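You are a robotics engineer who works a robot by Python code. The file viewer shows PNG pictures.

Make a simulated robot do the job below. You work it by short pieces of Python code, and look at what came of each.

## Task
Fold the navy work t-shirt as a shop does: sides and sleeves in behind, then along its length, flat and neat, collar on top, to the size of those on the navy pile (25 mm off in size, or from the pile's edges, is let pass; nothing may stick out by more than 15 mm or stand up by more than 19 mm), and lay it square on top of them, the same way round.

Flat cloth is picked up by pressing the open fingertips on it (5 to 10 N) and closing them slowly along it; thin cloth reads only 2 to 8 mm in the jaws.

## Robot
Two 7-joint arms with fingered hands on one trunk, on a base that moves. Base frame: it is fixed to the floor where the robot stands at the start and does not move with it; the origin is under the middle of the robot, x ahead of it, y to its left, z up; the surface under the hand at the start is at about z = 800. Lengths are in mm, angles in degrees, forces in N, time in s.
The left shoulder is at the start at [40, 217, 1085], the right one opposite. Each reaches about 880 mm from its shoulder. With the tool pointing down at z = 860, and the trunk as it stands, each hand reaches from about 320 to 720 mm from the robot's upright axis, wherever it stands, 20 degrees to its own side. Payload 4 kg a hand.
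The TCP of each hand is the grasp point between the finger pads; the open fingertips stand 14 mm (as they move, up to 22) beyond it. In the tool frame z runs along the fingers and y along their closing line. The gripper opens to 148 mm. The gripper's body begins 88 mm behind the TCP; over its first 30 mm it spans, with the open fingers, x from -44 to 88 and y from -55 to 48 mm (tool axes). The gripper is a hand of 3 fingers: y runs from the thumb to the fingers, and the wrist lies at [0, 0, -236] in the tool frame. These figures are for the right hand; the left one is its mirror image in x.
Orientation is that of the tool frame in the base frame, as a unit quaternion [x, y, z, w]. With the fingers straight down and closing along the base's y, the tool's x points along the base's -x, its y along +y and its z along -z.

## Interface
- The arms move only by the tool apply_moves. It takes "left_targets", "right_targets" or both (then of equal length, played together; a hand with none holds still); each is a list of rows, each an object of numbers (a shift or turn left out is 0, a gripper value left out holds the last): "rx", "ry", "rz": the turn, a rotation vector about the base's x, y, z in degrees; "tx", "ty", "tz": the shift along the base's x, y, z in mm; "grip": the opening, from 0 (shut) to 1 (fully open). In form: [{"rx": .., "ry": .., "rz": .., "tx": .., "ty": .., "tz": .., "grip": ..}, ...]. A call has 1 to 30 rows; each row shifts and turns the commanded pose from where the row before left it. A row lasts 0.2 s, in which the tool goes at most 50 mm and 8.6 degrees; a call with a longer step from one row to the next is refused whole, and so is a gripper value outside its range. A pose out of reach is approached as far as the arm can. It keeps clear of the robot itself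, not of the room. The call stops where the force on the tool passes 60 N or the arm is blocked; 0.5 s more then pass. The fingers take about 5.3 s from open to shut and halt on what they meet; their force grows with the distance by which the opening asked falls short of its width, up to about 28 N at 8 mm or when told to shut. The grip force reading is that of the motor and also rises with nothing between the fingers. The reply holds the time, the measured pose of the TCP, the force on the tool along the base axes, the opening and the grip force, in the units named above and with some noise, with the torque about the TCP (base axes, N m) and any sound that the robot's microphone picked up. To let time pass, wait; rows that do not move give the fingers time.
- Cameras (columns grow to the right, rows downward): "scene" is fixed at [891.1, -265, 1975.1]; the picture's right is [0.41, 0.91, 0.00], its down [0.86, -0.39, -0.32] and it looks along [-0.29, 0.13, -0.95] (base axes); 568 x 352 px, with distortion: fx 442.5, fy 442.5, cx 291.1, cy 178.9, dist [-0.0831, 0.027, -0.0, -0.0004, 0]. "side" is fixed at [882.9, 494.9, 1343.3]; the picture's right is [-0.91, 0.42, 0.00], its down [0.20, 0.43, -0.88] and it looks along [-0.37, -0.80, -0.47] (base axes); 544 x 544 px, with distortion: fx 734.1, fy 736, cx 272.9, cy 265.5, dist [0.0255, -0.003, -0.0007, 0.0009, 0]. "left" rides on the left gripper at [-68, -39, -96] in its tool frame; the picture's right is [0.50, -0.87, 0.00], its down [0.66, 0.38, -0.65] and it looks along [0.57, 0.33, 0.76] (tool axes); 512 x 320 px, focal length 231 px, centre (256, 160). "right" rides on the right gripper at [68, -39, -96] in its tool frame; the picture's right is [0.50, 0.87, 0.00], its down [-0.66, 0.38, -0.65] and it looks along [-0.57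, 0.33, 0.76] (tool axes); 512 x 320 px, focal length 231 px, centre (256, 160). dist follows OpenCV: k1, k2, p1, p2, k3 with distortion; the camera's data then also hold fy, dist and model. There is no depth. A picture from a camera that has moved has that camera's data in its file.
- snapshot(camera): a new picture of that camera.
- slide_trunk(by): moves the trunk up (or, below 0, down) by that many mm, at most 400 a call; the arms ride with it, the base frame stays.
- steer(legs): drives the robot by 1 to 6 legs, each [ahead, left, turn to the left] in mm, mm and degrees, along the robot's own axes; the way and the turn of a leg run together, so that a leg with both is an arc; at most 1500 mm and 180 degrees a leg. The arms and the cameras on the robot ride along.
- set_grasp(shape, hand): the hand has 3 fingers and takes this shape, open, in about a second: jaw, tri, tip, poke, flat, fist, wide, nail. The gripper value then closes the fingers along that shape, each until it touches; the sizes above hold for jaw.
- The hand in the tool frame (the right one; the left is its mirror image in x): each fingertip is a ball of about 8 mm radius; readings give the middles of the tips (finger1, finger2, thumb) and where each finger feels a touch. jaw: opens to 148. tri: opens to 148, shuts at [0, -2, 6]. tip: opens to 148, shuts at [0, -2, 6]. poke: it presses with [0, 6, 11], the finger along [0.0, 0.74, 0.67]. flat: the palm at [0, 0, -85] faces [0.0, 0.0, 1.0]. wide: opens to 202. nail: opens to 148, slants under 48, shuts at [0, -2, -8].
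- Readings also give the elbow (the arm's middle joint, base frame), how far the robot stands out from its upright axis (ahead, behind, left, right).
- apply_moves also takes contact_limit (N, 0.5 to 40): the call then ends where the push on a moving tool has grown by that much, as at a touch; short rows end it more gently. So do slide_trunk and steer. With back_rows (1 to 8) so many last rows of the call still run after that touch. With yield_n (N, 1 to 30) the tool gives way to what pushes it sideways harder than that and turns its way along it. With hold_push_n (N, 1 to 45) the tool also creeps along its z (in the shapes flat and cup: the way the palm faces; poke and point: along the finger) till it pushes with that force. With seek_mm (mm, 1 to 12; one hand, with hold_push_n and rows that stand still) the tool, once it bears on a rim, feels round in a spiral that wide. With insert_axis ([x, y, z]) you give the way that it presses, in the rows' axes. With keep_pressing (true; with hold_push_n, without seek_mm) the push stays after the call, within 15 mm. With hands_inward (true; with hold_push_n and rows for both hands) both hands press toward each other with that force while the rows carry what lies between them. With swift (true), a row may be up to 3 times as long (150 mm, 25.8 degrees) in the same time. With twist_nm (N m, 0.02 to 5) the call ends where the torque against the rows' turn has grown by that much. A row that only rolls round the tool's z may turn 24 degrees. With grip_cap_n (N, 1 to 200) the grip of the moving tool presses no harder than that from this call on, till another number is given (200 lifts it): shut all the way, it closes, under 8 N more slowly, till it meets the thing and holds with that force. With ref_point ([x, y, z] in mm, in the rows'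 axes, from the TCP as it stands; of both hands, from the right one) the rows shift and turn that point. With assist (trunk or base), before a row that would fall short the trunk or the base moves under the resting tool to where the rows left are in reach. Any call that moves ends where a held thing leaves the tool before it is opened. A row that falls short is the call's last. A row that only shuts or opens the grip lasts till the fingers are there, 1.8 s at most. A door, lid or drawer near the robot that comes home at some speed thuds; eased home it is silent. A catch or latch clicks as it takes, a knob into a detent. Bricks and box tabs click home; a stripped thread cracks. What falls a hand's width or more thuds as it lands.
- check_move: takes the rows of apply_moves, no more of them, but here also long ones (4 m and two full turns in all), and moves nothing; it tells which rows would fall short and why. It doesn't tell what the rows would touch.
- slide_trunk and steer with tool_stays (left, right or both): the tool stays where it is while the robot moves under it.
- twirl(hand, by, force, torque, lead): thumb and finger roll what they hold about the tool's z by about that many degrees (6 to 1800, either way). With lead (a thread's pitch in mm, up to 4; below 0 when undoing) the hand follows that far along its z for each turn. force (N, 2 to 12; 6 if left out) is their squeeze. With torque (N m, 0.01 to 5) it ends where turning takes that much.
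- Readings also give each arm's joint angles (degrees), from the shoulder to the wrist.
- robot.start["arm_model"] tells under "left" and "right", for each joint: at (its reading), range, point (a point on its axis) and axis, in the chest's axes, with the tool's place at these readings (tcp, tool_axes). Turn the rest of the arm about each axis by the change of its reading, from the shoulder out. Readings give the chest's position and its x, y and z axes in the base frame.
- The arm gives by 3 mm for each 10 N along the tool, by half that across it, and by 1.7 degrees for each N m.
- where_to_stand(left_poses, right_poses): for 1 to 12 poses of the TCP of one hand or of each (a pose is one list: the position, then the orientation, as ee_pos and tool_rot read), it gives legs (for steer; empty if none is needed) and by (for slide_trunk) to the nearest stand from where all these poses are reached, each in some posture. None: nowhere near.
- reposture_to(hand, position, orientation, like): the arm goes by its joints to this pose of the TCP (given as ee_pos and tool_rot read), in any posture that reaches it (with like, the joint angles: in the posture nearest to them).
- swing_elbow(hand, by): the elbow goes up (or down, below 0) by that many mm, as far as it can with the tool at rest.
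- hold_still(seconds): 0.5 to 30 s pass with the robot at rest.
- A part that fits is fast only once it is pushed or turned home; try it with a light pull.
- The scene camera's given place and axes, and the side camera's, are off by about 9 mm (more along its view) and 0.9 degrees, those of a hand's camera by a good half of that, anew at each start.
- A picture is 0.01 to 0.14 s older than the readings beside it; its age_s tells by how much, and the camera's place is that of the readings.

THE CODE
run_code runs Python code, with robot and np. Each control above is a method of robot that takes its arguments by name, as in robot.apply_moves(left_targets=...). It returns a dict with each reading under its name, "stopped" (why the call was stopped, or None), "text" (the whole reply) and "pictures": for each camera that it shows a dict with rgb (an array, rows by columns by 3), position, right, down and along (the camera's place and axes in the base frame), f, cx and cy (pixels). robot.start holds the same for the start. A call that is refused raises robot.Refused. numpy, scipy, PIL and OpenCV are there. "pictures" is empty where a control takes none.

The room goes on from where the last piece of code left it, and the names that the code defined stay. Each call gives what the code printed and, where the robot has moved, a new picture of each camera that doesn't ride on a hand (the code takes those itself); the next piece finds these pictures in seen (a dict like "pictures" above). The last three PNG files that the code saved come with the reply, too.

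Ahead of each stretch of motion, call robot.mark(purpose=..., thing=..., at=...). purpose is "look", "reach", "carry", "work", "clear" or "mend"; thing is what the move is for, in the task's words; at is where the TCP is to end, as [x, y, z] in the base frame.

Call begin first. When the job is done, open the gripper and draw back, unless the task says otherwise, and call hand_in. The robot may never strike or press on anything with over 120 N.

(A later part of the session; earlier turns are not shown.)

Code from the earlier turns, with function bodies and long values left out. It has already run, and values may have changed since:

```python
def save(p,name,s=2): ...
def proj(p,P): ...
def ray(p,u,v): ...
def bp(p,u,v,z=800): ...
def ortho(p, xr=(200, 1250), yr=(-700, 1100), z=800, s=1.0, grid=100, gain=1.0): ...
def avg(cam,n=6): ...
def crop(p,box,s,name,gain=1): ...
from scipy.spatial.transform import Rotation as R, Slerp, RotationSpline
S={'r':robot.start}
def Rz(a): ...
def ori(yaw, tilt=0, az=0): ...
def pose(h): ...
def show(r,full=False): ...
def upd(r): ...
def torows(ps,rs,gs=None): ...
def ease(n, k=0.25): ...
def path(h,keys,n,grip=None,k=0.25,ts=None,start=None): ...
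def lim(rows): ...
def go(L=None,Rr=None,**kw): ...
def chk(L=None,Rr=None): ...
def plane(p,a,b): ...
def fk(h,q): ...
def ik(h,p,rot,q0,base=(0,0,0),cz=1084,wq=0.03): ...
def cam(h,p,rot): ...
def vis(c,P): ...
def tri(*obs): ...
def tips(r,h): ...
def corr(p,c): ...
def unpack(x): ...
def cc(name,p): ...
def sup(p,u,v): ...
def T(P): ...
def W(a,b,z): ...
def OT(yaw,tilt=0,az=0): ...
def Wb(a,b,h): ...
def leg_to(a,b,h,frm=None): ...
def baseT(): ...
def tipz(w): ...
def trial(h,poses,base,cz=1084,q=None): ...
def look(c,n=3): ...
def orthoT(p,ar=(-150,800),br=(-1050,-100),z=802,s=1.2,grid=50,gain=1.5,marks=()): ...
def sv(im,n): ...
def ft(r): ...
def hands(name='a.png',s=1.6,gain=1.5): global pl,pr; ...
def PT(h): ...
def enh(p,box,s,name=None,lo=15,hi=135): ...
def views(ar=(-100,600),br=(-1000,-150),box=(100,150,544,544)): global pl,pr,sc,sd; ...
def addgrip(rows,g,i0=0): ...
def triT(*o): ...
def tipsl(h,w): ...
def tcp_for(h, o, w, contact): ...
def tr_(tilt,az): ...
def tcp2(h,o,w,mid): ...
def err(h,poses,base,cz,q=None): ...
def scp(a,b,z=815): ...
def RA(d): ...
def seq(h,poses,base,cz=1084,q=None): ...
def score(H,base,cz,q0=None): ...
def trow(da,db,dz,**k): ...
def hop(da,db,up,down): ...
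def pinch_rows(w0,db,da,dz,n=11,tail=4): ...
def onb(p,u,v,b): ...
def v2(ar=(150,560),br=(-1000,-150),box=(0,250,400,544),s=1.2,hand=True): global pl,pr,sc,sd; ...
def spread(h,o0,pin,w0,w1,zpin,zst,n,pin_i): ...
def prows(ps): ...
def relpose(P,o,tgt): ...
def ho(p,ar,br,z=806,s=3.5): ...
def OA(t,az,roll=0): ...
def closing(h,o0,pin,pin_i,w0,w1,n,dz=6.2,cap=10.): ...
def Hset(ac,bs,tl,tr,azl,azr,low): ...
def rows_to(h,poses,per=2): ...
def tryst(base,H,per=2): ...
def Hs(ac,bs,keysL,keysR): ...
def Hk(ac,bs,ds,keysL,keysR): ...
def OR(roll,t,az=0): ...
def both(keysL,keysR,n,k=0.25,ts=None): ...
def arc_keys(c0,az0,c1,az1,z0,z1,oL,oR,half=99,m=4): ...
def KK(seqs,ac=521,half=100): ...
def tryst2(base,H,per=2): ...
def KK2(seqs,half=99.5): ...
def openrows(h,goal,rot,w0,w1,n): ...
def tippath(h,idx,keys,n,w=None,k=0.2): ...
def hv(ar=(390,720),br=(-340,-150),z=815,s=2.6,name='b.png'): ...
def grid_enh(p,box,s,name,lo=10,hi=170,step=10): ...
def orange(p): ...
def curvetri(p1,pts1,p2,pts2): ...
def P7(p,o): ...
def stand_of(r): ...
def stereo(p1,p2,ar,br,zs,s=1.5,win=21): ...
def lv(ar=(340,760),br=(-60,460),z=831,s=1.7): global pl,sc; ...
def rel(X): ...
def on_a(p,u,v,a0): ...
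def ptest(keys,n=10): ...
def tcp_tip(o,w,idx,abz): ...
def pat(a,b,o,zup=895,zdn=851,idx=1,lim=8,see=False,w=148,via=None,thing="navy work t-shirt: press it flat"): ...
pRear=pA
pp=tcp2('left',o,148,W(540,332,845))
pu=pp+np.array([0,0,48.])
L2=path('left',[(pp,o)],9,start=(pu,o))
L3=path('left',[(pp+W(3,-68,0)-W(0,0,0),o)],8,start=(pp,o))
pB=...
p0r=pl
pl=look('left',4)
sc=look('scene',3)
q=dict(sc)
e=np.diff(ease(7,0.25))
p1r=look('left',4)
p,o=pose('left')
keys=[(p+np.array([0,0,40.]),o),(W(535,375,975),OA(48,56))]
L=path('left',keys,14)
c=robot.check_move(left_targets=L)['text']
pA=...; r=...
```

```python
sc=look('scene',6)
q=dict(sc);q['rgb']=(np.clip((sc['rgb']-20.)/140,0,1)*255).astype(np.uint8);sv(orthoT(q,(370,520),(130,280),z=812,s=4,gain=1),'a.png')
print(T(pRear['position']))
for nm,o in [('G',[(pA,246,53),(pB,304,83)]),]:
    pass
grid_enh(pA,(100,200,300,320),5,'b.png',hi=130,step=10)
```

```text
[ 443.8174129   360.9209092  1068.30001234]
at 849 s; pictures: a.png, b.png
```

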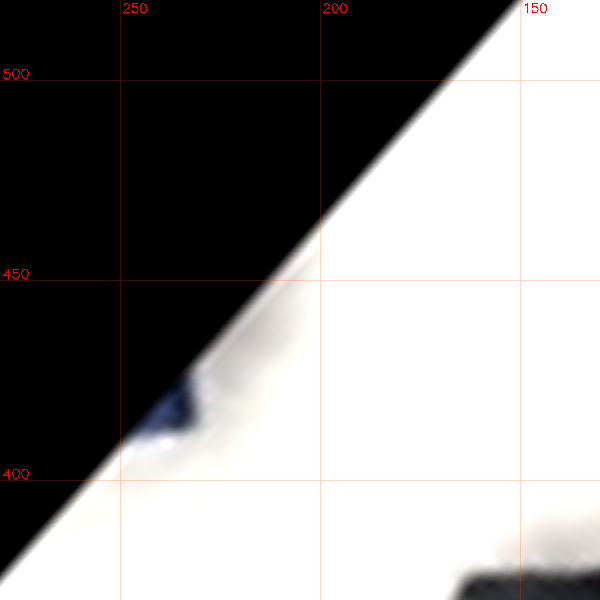

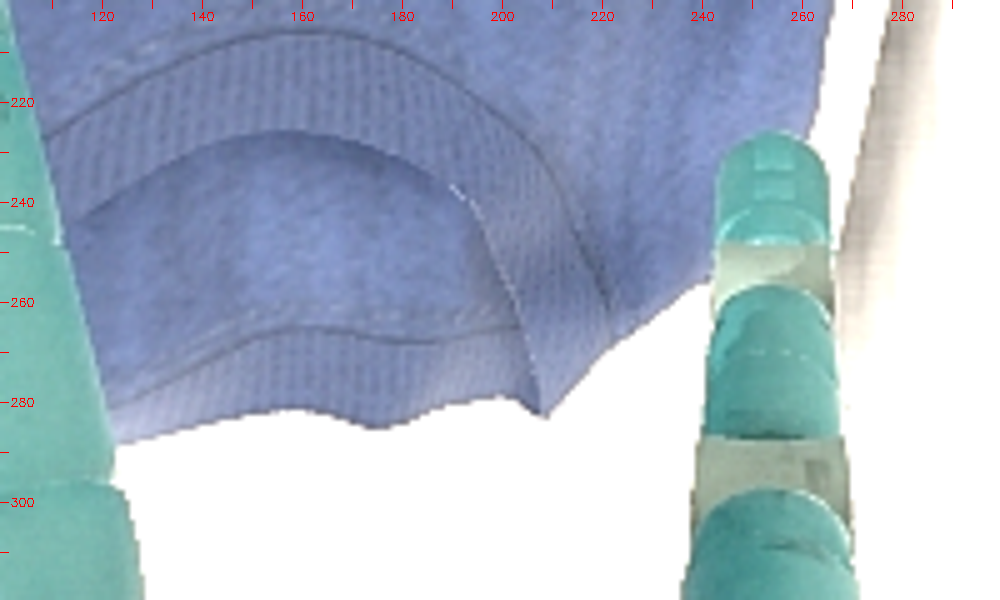

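```python
o=OA(52,90)
pp=tcp2('left',o,148,W(540,345,841));pu=pp+np.array([0,0,40.])
L=path('left',[(pu,o)],9);L2=path('left',[(pp,o)],9,start=(pu,o));L3=path('left',[(pp+W(1,-30,0)-W(0,0,0),o)],8,start=(pp,o))
c=robot.check_move(left_targets=L+L2+L3)['text'];print(c[:200],T(pp))
if c.startswith('every'):
    robot.mark(purpose="reach",thing="navy work t-shirt: chest, to draw the collar half over the hem",at=list(pp))
    r=go(L)
    r=go(path('left',[(pp,o)],9),contact_limit=9)
    print(PT('left'),[T(t).round() for t in tips(S['r'],'left')],r.get('left_touch'),r['left_wrist_torque'])
    p0r=look('left',4)
    robot.mark(purpose="work",thing="navy work t-shirt: draw the collar half back over the hem",at=list(pose('left')[0]+W(1,-30,0)-W(0,0,0)))
    e=np.diff(ease(8,0.25))
    r=go([trow(1.2*x,-30*x,-0.5*x) for x in e])
    print(PT('left'),[T(t).round() for t in tips(S['r'],'left')],r.get('left_touch'),r['left_wrist_torque'])
    pl=look('left',4);grid_enh(pl,(0,0,512,320),2,'b.png',hi=170,step=20)
    sv(np.vstack([ho(p0r,(440,720),(200,620),z=860,s=1.8),ho(pl,(440,720),(200,620),z=860,s=1.8)]),'c.png')
    sc=look('scene',6)
    q=dict(sc);q['rgb']=(np.clip((sc['rgb']-20.)/140,0,1)*255).astype(np.uint8);sv(orthoT(q,(370,520),(130,280),z=812,s=4,gain=1),'a.png')
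```

```text
every row is in reach
left fingertips at the last pose, as now bent (base frame): [[779.0, 760.0, 849.0], [921.0, 774.0, 849.0], [843.0, 843.0, 945.0]] [540.         365.51405597 885.00240975]
t 851.2 stopped None
  left [845.0, 817.5, 924.5] zyx [-1.747e+02  1.000e-01 -5.170e+01] F [-0.1, 0.3, -0.2] w 147.5 gf 0.1 elb [628.0, 500.0, 990.0]
  right [313.5, -324.2, 812.3] zyx [ 20.5   0.1 -12.1] F [-1.7, 0.3, 3.2] w 69.6 gf 0.0 elb [54.0, -408.0, 983.1]
  base [185.6, 149.7, -26.5] chest [188.7, 151.7, 893.0] out [450.0, 280.0, 950.0, 630.0]
t 854.6 stopped stopped in row 9 (left hand): the force on the tool changed by as much as was asked; the commanded pose now lies on the row's line, as far along as the tool got
  left [843.7, 816.7, 891.3] zyx [-1.741e+02 -1.000e-01 -5.200e+01] F [0.5, 1.7, 7.0] w 147.2 gf 0.0 elb [607.0, 518.0, 1016.0]
  right [313.4, -324.8, 812.0] zyx [ 20.5   0.1 -12. ] F [-1.7, -0.2, 3.5] w 69.6 gf 0.1 elb [54.0, -408.0, 983.1]
  base [185.6, 149.8, -26.5] chest [188.0, 151.3, 893.0] out [460.0, 280.0, 950.0, 630.0]
[538.61488701 365.12224019 891.3       ] [array([467., 343., 855.]), array([610., 346., 855.]), array([539., 420., 953.])] None [-0.02, 0.0, -0.02]
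t 857.0 stopped None
  left [847.8, 789.0, 891.2] zyx [-174.3    0.   -52.5] F [0.0, 4.2, 7.7] w 147.2 gf 0.1 elb [600.0, 513.0, 1038.0]
  right [313.3, -324.6, 812.2] zyx [ 20.5   0.1 -12.1] F [-1.8, -0.3, 3.3] w 69.6 gf 0.0 elb [54.0, -408.0, 983.1]
  base [185.6, 149.7, -26.5] chest [187.8, 151.5, 893.1] out [470.0, 280.0, 920.0, 630.0]
[540.00564234 337.15501295 891.2       ] [array([469., 316., 855.]), array([610., 318., 854.]), array([540., 392., 953.])] None [0.09, 0.09, -0.01]
at 857 s; pictures: scene, side, b.png, c.png, a.png
```

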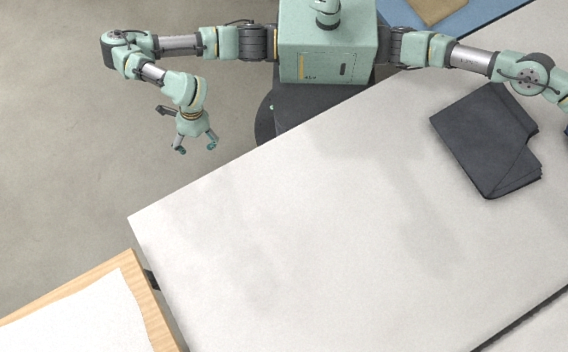

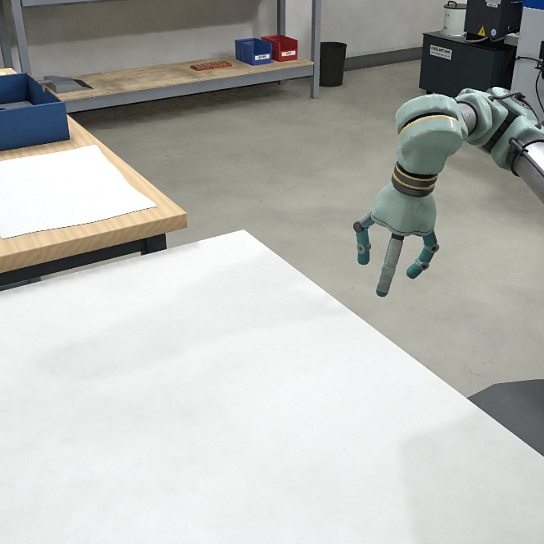

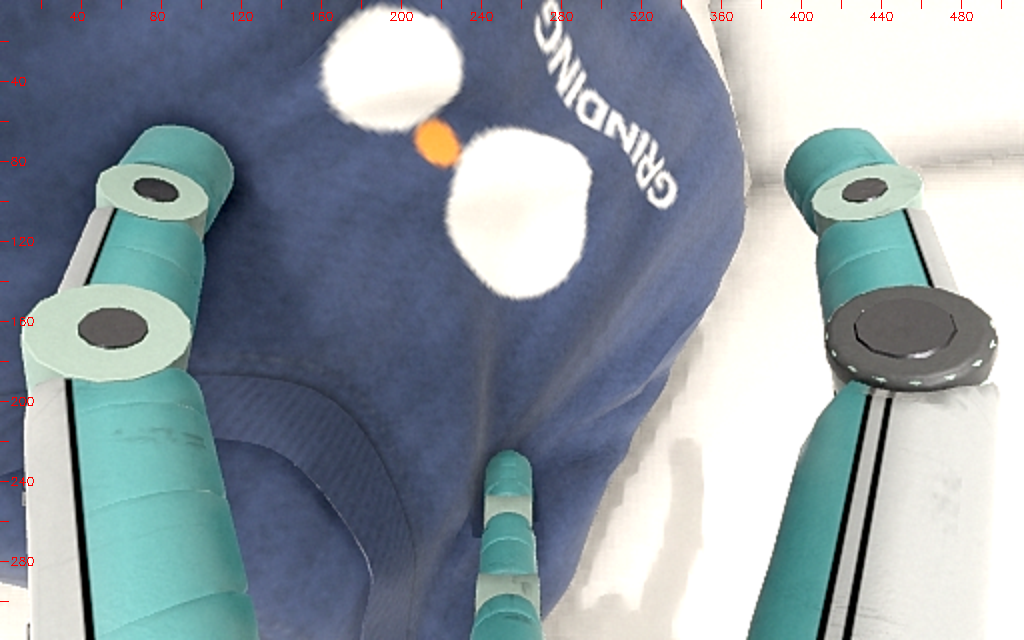

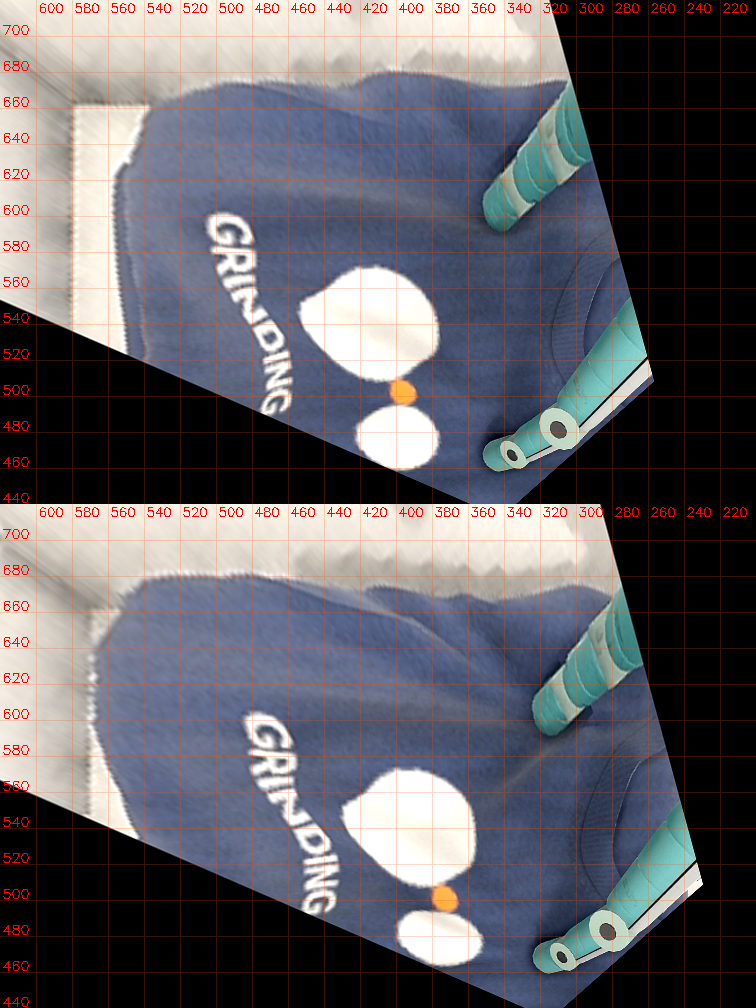

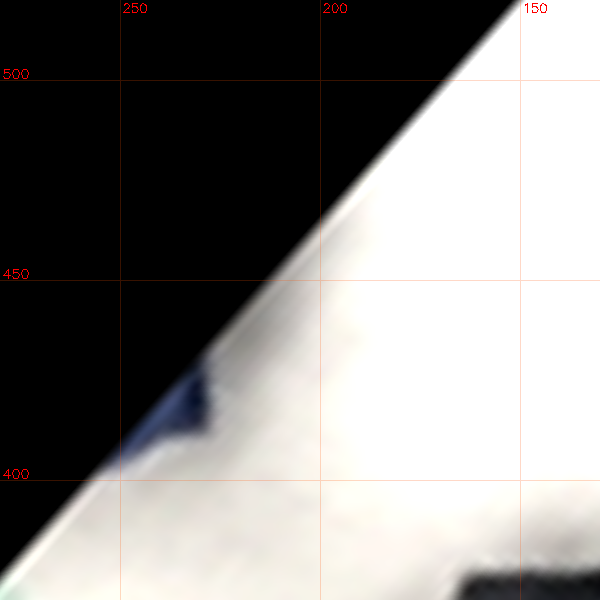

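```python
p,o=pose('left')
keys=[(p+np.array([0,0,40.]),o),(W(455,430,1000),OA(46,52))]
L=path('left',keys,14)
c=robot.check_move(left_targets=L)['text'];print(c[:200])
if c.startswith('every'):
    robot.mark(purpose="reach",thing="navy work t-shirt: on to the fold",at=list(keys[-1][0]))
    r=go(L)
    lv(ar=(340,740),br=(140,640),z=855,s=2)
    pA=pl;print(T(pA['position']))
```

```text
every row is in reach
left fingertips at the last pose, as now bent (base frame): [[682.0, 889.0, 963.0], [801.0, 814.0, 962.0], [788.0, 924.0, 1051.0]]
t 860.5 stopped None
  left [755.3, 871.4, 996.0] zyx [147.5  -0.3 -45.4] F [0.6, 1.0, 0.6] w 147.5 gf 0.0 elb [416.0, 625.0, 1086.0]
  right [313.8, -324.3, 812.2] zyx [ 20.5   0.1 -12.1] F [-2.3, 0.0, 3.7] w 69.6 gf 0.1 elb [55.0, -408.0, 984.0]
  base [185.7, 149.7, -26.5] chest [187.9, 152.2, 893.4] out [380.0, 280.0, 970.0, 630.0]
[ 377.30215949  441.27481254 1090.8854432 ]
at 860 s; pictures: scene, side, b.png, a.png, c.png
```

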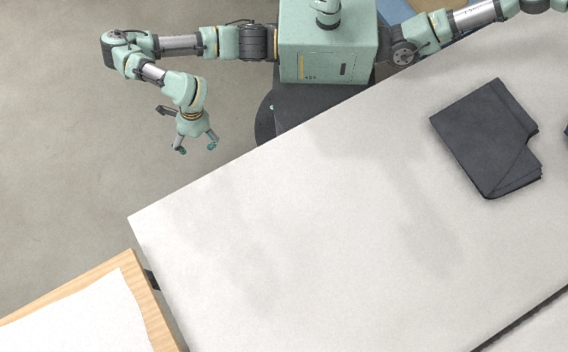

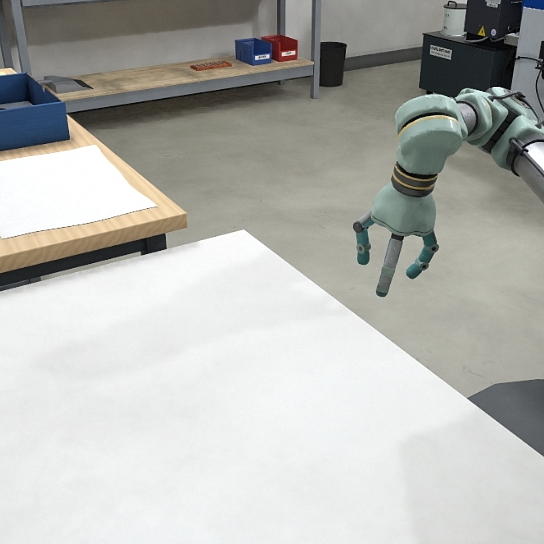

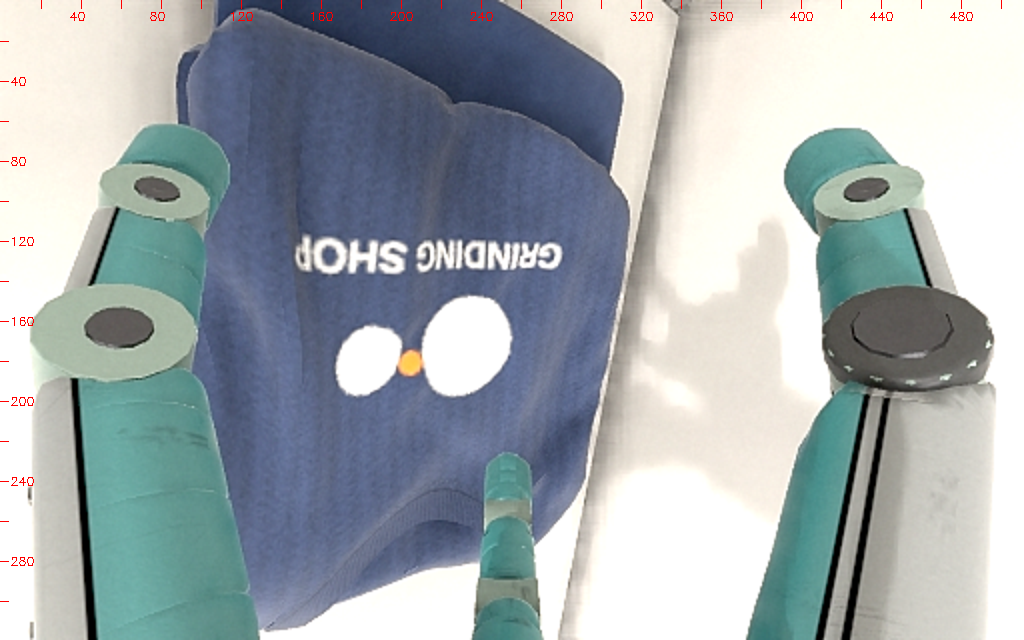

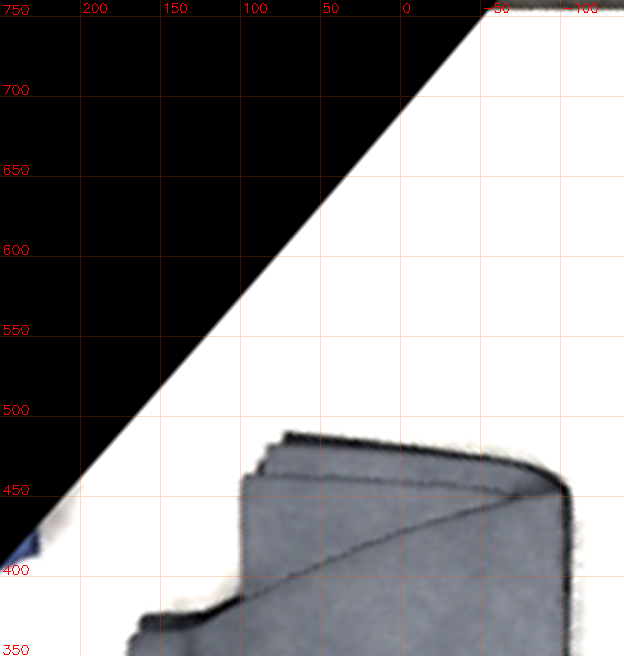

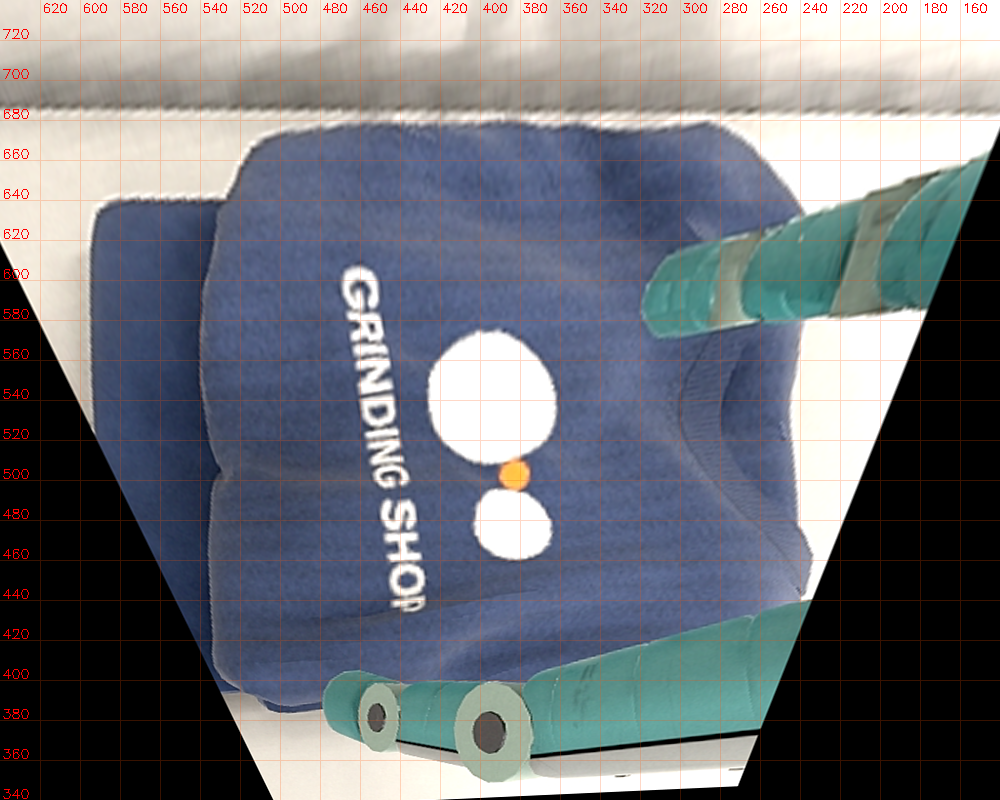

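```python
pB=pat(642,415,OA(78,42),zup=905,see=True)
print(T(pB['position']))
grid_enh(pB,(0,0,512,320),2,'a.png',hi=170,step=20)
zs=np.arange(826,920,2.)
Z,C=stereo(pA,pB,(500,700),(340,580),zs,s=2,win=31)
print('b    ',[580-j*20 for j in range(12)])
for i in range(0,400,20):
    print(700-i/2,[ (int(Z[i,j]) if C[i,j]>0.85 else 0) for j in range(0,480,40)])
sv(np.vstack([ho(pA,(480,720),(300,620),z=865,s=2),ho(pB,(480,720),(300,620),z=865,s=2)]),'c.png')
pl=look('left',4);grid_enh(pl,(0,0,512,320),2,'b.png',hi=170,step=20)
```

```text
pat (642, 415) t 866.8 F [-0.3, 0.4, 5.0] [array([547., 521., 853.]), array([643., 415., 857.])] None
[ 486.84831445  466.70185238 1006.28082953]
b     [580, 560, 540, 520, 500, 480, 460, 440, 420, 400, 380, 360]
700.0 [846, 846, 846, 832, 838, 846, 846, 846, 840, 846, 842, 0]
690.0 [850, 852, 850, 850, 850, 844, 854, 844, 844, 844, 844, 0]
680.0 [858, 858, 858, 858, 858, 860, 862, 852, 850, 852, 0, 874]
670.0 [828, 828, 864, 866, 866, 868, 870, 858, 858, 860, 0, 886]
660.0 [872, 874, 872, 872, 874, 876, 866, 866, 866, 866, 0, 892]
650.0 [882, 882, 880, 880, 882, 884, 874, 874, 874, 874, 0, 0]
640.0 [888, 890, 888, 888, 890, 892, 902, 882, 882, 882, 0, 0]
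630.0 [896, 896, 894, 896, 898, 900, 908, 890, 890, 0, 0, 0]
620.0 [902, 902, 904, 904, 906, 908, 916, 898, 898, 914, 0, 0]
610.0 [910, 912, 912, 910, 912, 914, 916, 906, 0, 0, 0, 0]
600.0 [0, 918, 918, 918, 918, 912, 866, 914, 0, 0, 0, 0]
590.0 [0, 0, 0, 890, 914, 918, 868, 0, 0, 0, 0, 0]
580.0 [0, 0, 0, 896, 0, 0, 864, 0, 0, 854, 0, 0]
570.0 [0, 0, 0, 900, 0, 0, 866, 0, 858, 0, 0, 0]
560.0 [0, 0, 0, 0, 0, 0, 0, 0, 0, 0, 0, 0]
550.0 [0, 0, 0, 0, 0, 0, 0, 0, 0, 0, 0, 0]
540.0 [0, 0, 0, 0, 0, 0, 0, 0, 0, 0, 0, 0]
530.0 [0, 0, 0, 0, 0, 0, 0, 0, 0, 0, 0, 0]
520.0 [0, 0, 0, 0, 0, 0, 0, 0, 0, 0, 0, 0]
510.0 [0, 0, 0, 0, 0, 0, 0, 0, 0, 0, 0, 0]
at 867 s; pictures: scene, side, a.png, c.png, b.png
```

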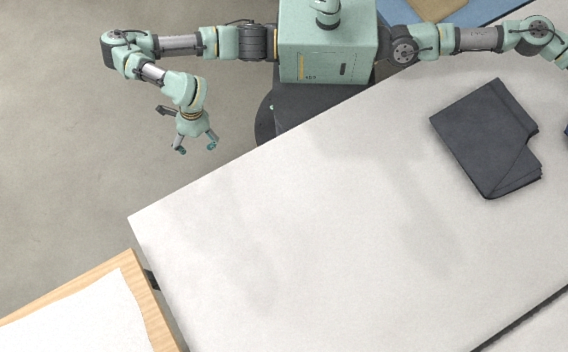

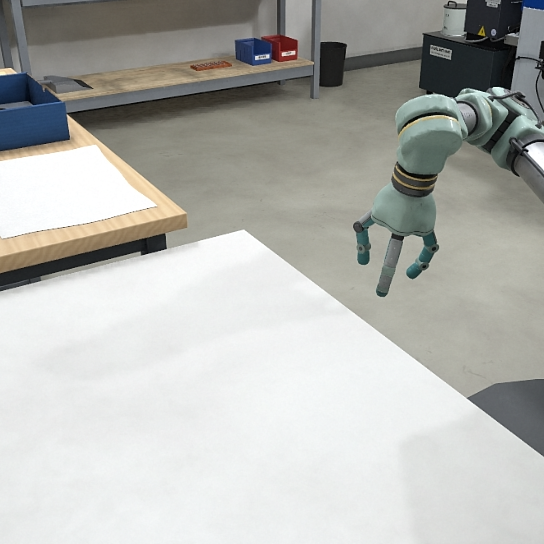

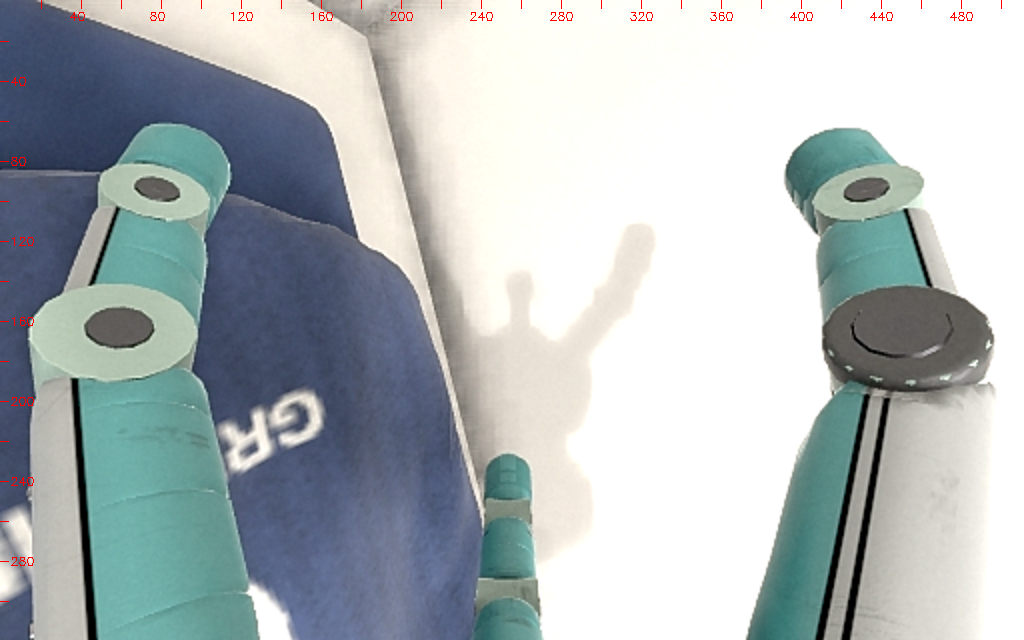

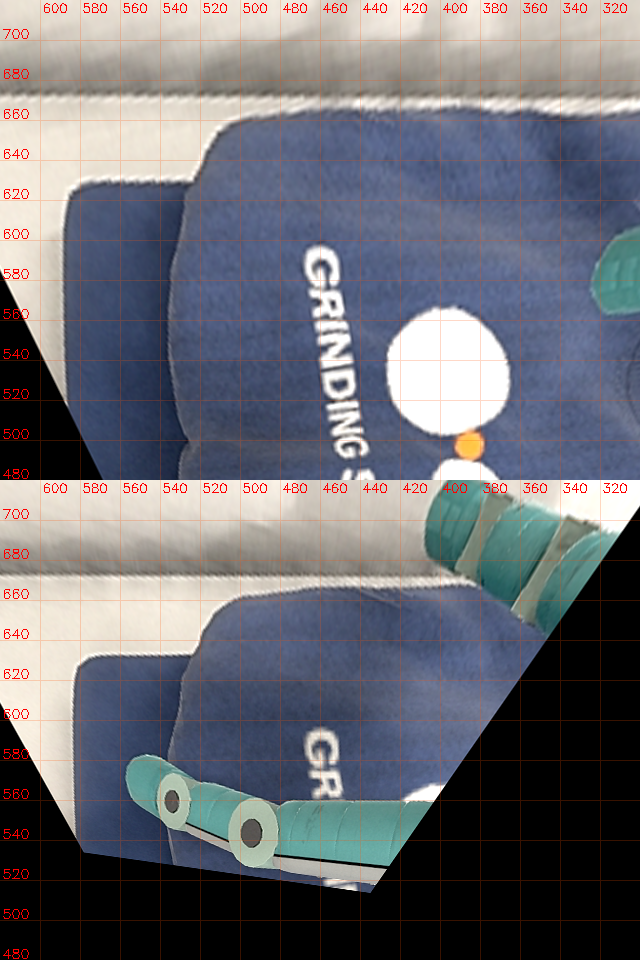

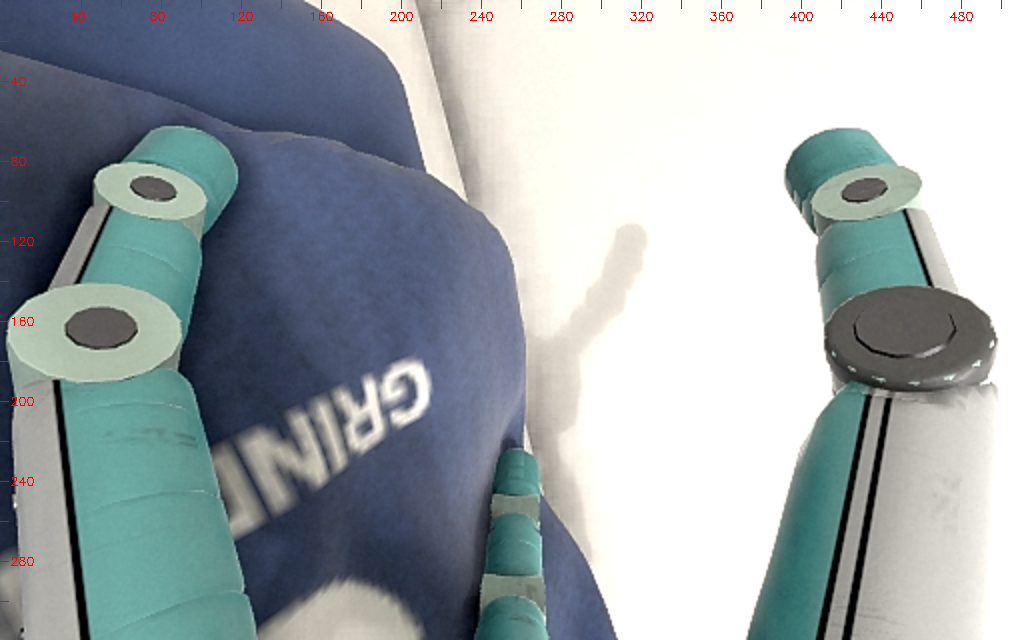

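```python
pat(642,488,OA(82,45),zup=890)
pl=look('left',4);sv(ho(pl,(480,720),(380,620),z=852,s=3),'a.png')
pat(603,510,OA(78,44),zup=888)
pl=look('left',4);grid_enh(pl,(0,0,512,320),2,'b.png',hi=170,step=20);sv(ho(pl,(480,720),(380,620),z=852,s=3),'c.png')
```

```text
pat (642, 488) t 872.1 F [-0.1, 0.4, 4.4] [array([541., 588., 852.]), array([642., 487., 855.])] None
pat (603, 510) t 877.7 F [-0.4, 1.3, 5.6] [array([503., 612., 854.]), array([602., 513., 858.])] None
at 878 s; pictures: scene, side, a.png, b.png, c.png
```

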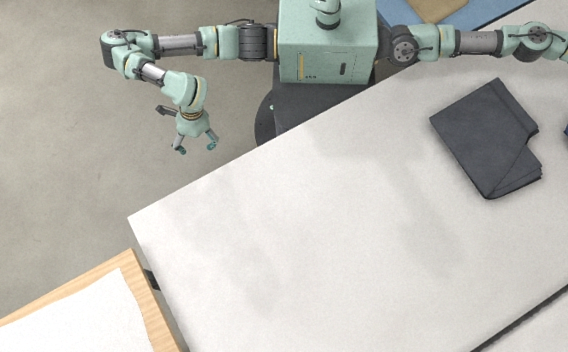

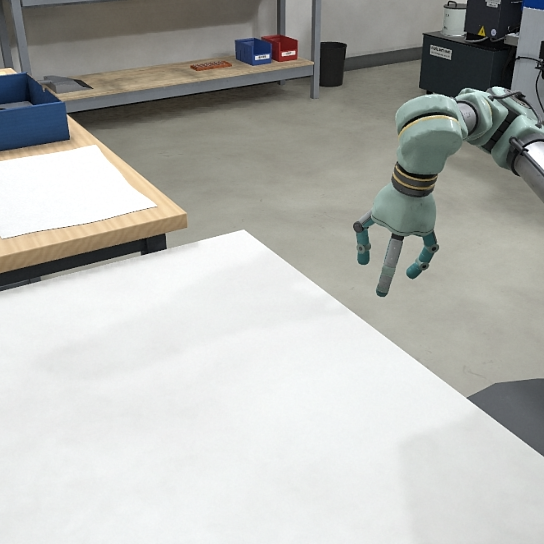

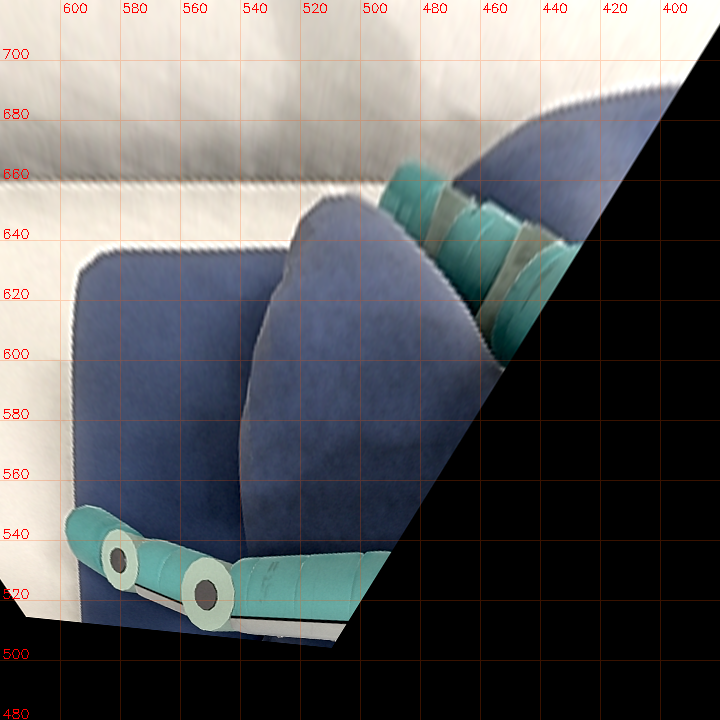

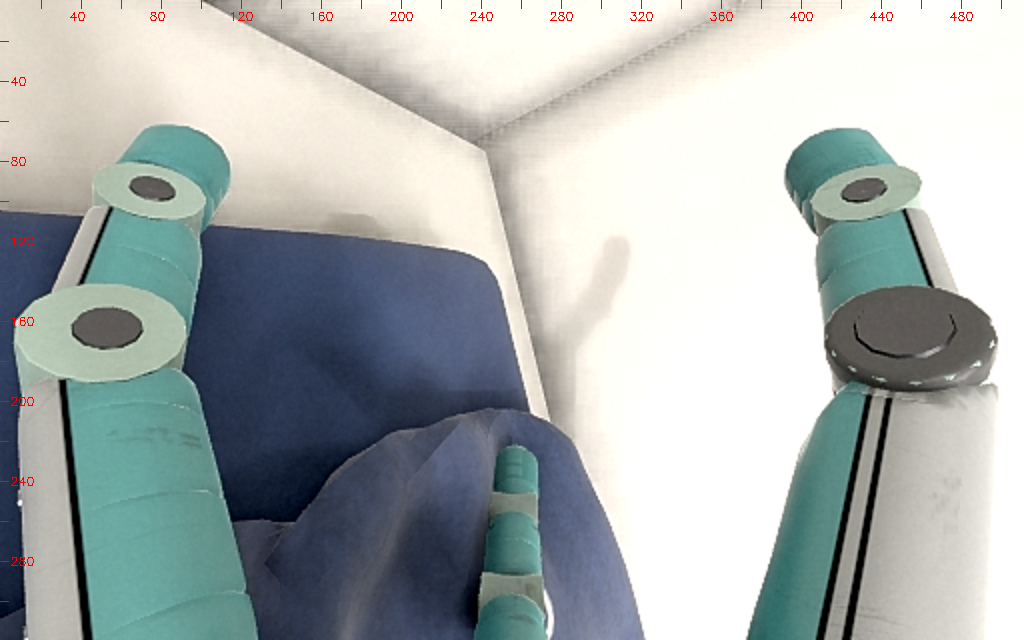

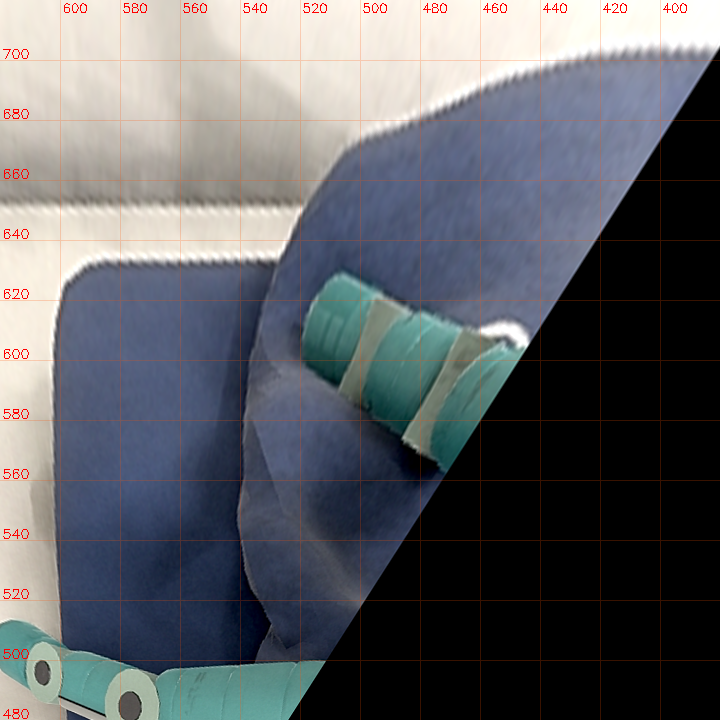

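```python
camL=np.array([-68,-39,-96.]);cr=np.array([0.5,-0.87,0]);cd=np.array([0.66,0.38,-0.65]);ca=np.array([0.57,0.33,0.76])
def campix(p,o,abz):
    v=o.inv().apply(W(*abz)-p)-camL
    return np.round([256+231*v@cr/(v@ca),160+231*v@cd/(v@ca)])
p,o0=pose('left')
for (a,b,z,t,az,ro) in [(660,230,975,72,62,115),(665,215,965,75,60,115),(660,220,965,72,58,120),(655,240,960,75,60,125)]:
    o=OA(t,az)*R.from_euler('z',ro,degrees=True);pt=W(a,b,z)
    print((a,b,z,t,az,ro),'cam',T(pt+o.apply(camL)).round(),'tips',[T(pt+o.apply(x)).round() for x in tipsl('left',148)])
    print('   pix',[campix(pt,o,x) for x in [(675,280,840),(668,400,845),(655,510,850),(700,400,800)]])
    keys=[(p+np.array([-10,-15,70.]),o0),(W(600,370,985),OA(76,50)*R.from_euler('z',ro*0.5,degrees=True)),(pt,o)]
    print('  ',ptest(keys,26))
```

```text
(660, 230, 975, 72, 62, 115) cam [ 680.  132. 1048.] tips [array([ 668.,  261., 1051.]), array([597., 254., 928.]), array([723., 191., 940.])]
   pix [array([339., 154.]), array([270., 129.]), array([232., 118.]), array([300., 118.])]
   every row is in reach
(665, 215, 965, 75, 60, 115) cam [ 680.  113. 1033.] tips [array([ 672.,  242., 1042.]), array([604., 243., 918.]), array([728., 175., 930.])]
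   pix [array([324., 159.]), array([262., 136.]), array([228., 127.]), array([292., 126.])]
   every row is in reach
(660, 220, 965, 72, 58, 120) cam [ 676.  117. 1032.] tips [array([ 676.,  246., 1041.]), array([596., 252., 924.]), array([717., 176., 924.])]
   pix [array([331., 147.]), array([264., 132.]), array([229., 128.]), array([294., 119.])]
   every row is in reach
(655, 240, 960, 75, 60, 125) cam [ 674.  132. 1017.] tips [array([ 675.,  260., 1037.]), array([589., 274., 925.]), array([710., 201., 913.])]
   pix [array([358., 143.]), array([284., 129.]), array([247., 126.]), array([316., 114.])]
   every row is in reach
at 878 s; pictures: scene, side
```

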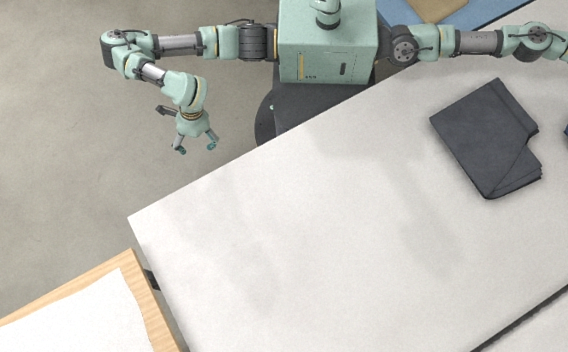

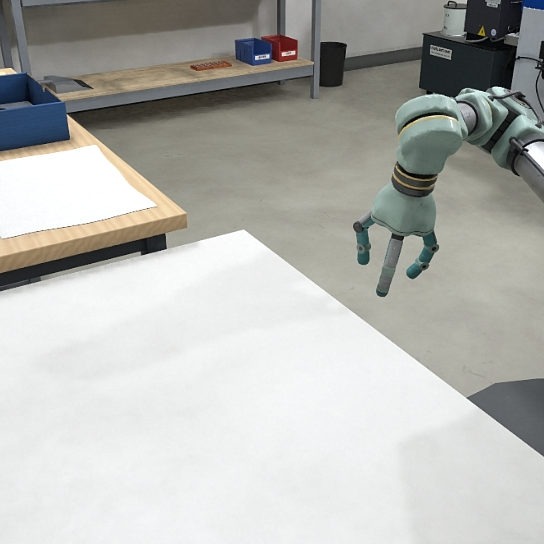

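```python
ro=145
o=OA(76,66)*R.from_euler('z',ro,degrees=True);pt=W(672,238,940)
p,o0=pose('left')
print('cam',T(pt+o.apply(camL)).round(),'tips',[T(pt+o.apply(x)).round() for x in tipsl('left',148)],[campix(pt,o,x) for x in [(675,280,840),(668,400,845),(655,510,850),(700,400,800)]])
keys=[(p+np.array([-10,-15,70.]),o0),(W(595,360,990),OA(77,52)*R.from_euler('z',ro*0.55,degrees=True)),(pt,o)]
L=path('left',keys,30)
# clearance along the way
pp,oo=p.copy(),o0;mn=1e9;mx=0
for row in L:
    pp=pp+np.array([row['tx'],row['ty'],row['tz']]);oo=R.from_rotvec(np.radians([row['rx'],row['ry'],row['rz']]))*oo
    ts=np.array([T(pp+oo.apply(x)) for x in list(tipsl('left',148))+[camL]]);mx=max(mx,ts[:,0].max());
    print(int(ts[:,2].min()),end=' ')
print('max a',mx)
c=robot.check_move(left_targets=L)['text'];print(c[:200])
if c.startswith('every') and mx<720:
    robot.mark(purpose="look",thing="navy work t-shirt: its hidden far side",at=list(pt))
    r=go(L)
    pF=look('left',8);print(T(pF['position']))
    grid_enh(pF,(0,0,512,320),2,'a.png',hi=170,step=20)
    grid_enh(pF,(170,60,420,240),4,'b.png',hi=130,step=10)
    sv(ho(pF,(500,760),(200,640),z=845,s=2.2),'c.png')
```

```text
cam [706. 123. 970.] tips [array([ 713.,  246., 1011.]), array([599., 275., 932.]), array([711., 209., 873.])] [array([363., 127.]), array([295., 119.]), array([266., 119.]), array([328.,  92.])]
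861 875 894 913 923 921 918 915 912 910 909 907 907 907 908 910 912 915 918 920 922 924 926 919 907 896 887 881 876 873 max a 713.3375987579163
every row is in reach
left fingertips at the last pose, as now bent (base frame): [[1030.0, 714.0, 1008.0], [915.0, 732.0, 928.0], [1030.0, 678.0, 870.0]]
t 884.5 stopped None
  left [990.0, 702.7, 937.4] zyx [ -8.6 -33.1  73.2] F [2.7, -6.9, -7.0] w 147.2 gf 0.1 elb [645.0, 426.0, 1028.0]
  right [313.7, -324.6, 812.1] zyx [ 20.5   0.1 -12.1] F [-1.5, 0.1, 3.4] w 69.6 gf 0.1 elb [54.0, -407.0, 983.0]
  base [185.6, 149.7, -26.5] chest [189.1, 151.2, 892.2] out [600.0, 280.0, 890.0, 630.0]
[711.23433513 123.3207131  965.63911486]
at 884 s; pictures: scene, side, a.png, b.png, c.png
```

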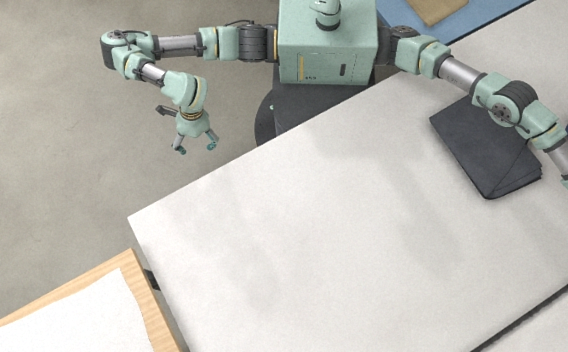

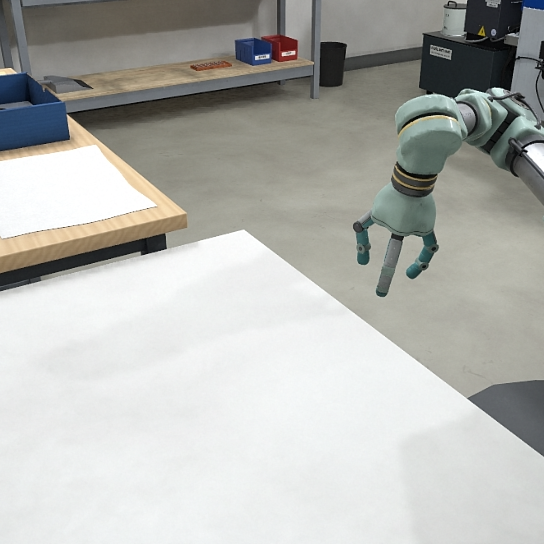

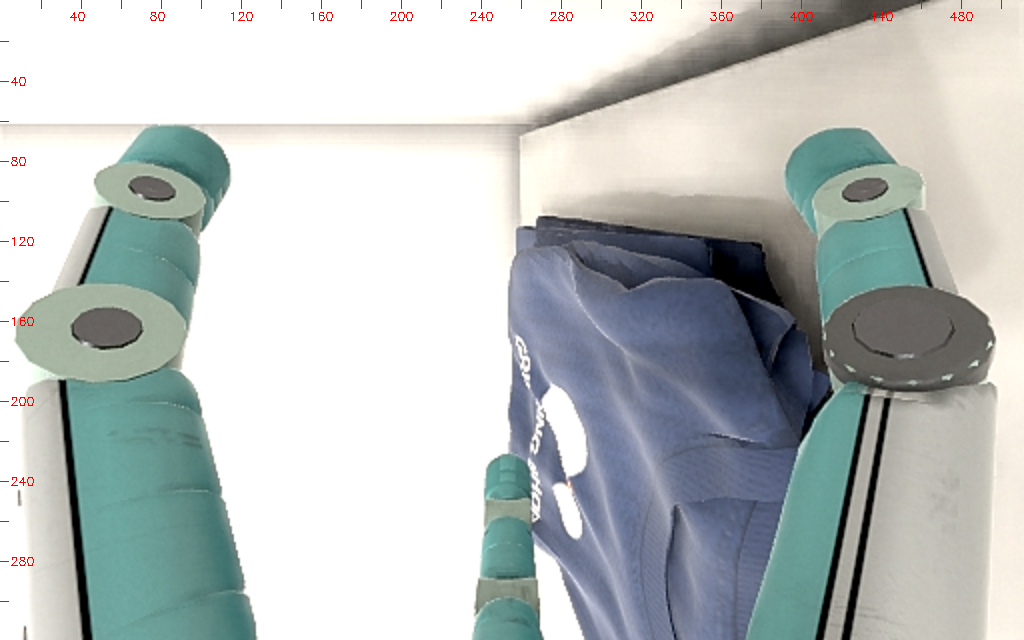

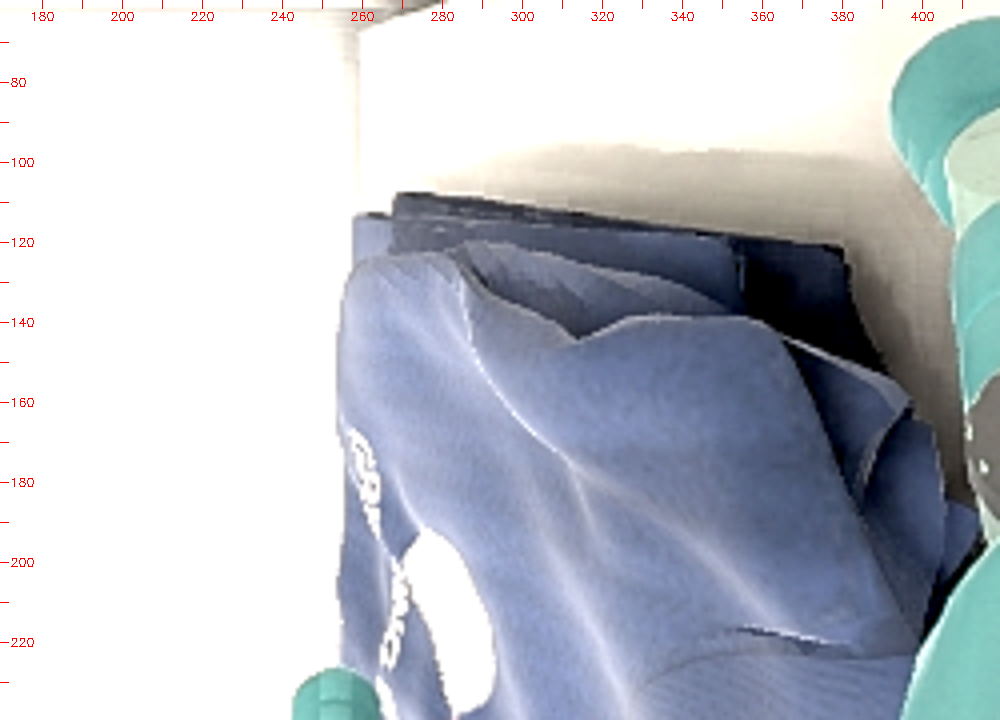

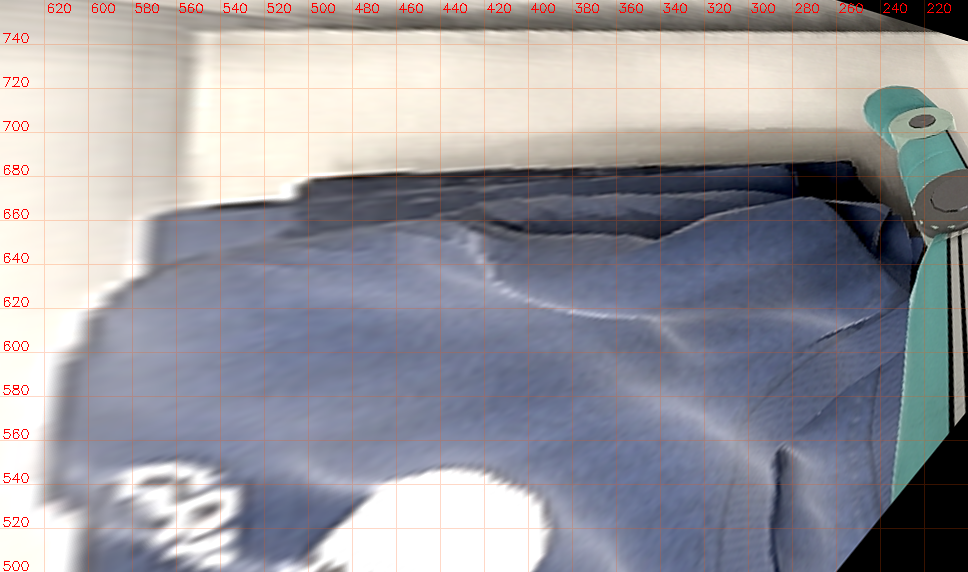

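```python
def closing2(t,az,pin,w0,dzend=-6):
    ps=closing('left',OA(t,az),pin,1,w0,16,12)
    return [(p+np.array([0,0,39+dzend*(i/12)**2]),o,g) for i,(p,o,g) in enumerate(ps)]
p,o0=pose('left')
for t in [54,56,58,60]:
    ps=closing2(t,36,(560,488),84)
    p0,oo,_=ps[0];p1,o1,_=ps[-1]
    pre=p0+(W(-6,-4,34)-W(0,0,0))
    keys=[(W(600,330,990),OA(74,52)*R.from_euler('z',80,degrees=True)),(W(545,450,965),OA(t+4,40)*R.from_euler('z',12,degrees=True)),(pre,oo)]
    tx=ptest(keys+[(p0,oo),(p1,o1),(W(557,525,866),OA(62,40)),(W(555,565,870),OA(71,46))],30)
    print(t,T(p0).round(),T(p1).round(),[T(p0+oo.apply(x)).round() for x in tipsl('left',84)],tx)
    if tx.startswith('every'): break
L=path('left',keys,30)
pp,o2=p.copy(),o0;mx=0
for row in L:
    pp=pp+np.array([row['tx'],row['ty'],row['tz']]);o2=R.from_rotvec(np.radians([row['rx'],row['ry'],row['rz']]))*o2
    ts=np.array([T(pp+o2.apply(x)) for x in list(tipsl('left',148))+[camL]]);mx=max(mx,ts[:,0].max());print(int(ts[:,2].min()),end=' ')
print(mx,max(np.linalg.norm([x['rx'],x['ry'],x['rz']]) for x in L))
print(robot.check_move(left_targets=L)['text'][:200])
```

```text
54 [542. 530. 876.] [551. 500. 856.] [array([509., 558., 849.]), array([560., 488., 855.]), array([568., 552., 912.])] left hand would fall short: row 22 (row 22: the arm is stretched; short by 14.0 mm and 2.0 degrees; another posture of the arm reaches the last pose; with assist the robo
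56 [541. 530. 876.] [551. 500. 856.] [array([509., 558., 849.]), array([560., 488., 855.]), array([566., 551., 914.])] left hand would fall short: row 23 (row 23: the arm is stretched; short by 12.0 mm and 1.0 degrees; another posture of the arm reaches the last pose; with assist the robo
58 [540. 529. 876.] [550. 500. 856.] [array([509., 558., 849.]), array([560., 488., 855.]), array([564., 550., 915.])] every row is in reach
873 877 884 893 903 915 927 926 924 922 920 917 915 912 910 909 908 908 908 908 909 910 911 913 911 902 893 882 873 867 712.174298937995 5.993368636907247
every row is in reach
left fingertips at the last pose, as now bent (base frame): [[765.0, 1016.0, 867.0], [859.0, 910.0, 877.0], [856.0, 1012.0, 976.0]]
at 884 s; pictures: scene, side
```

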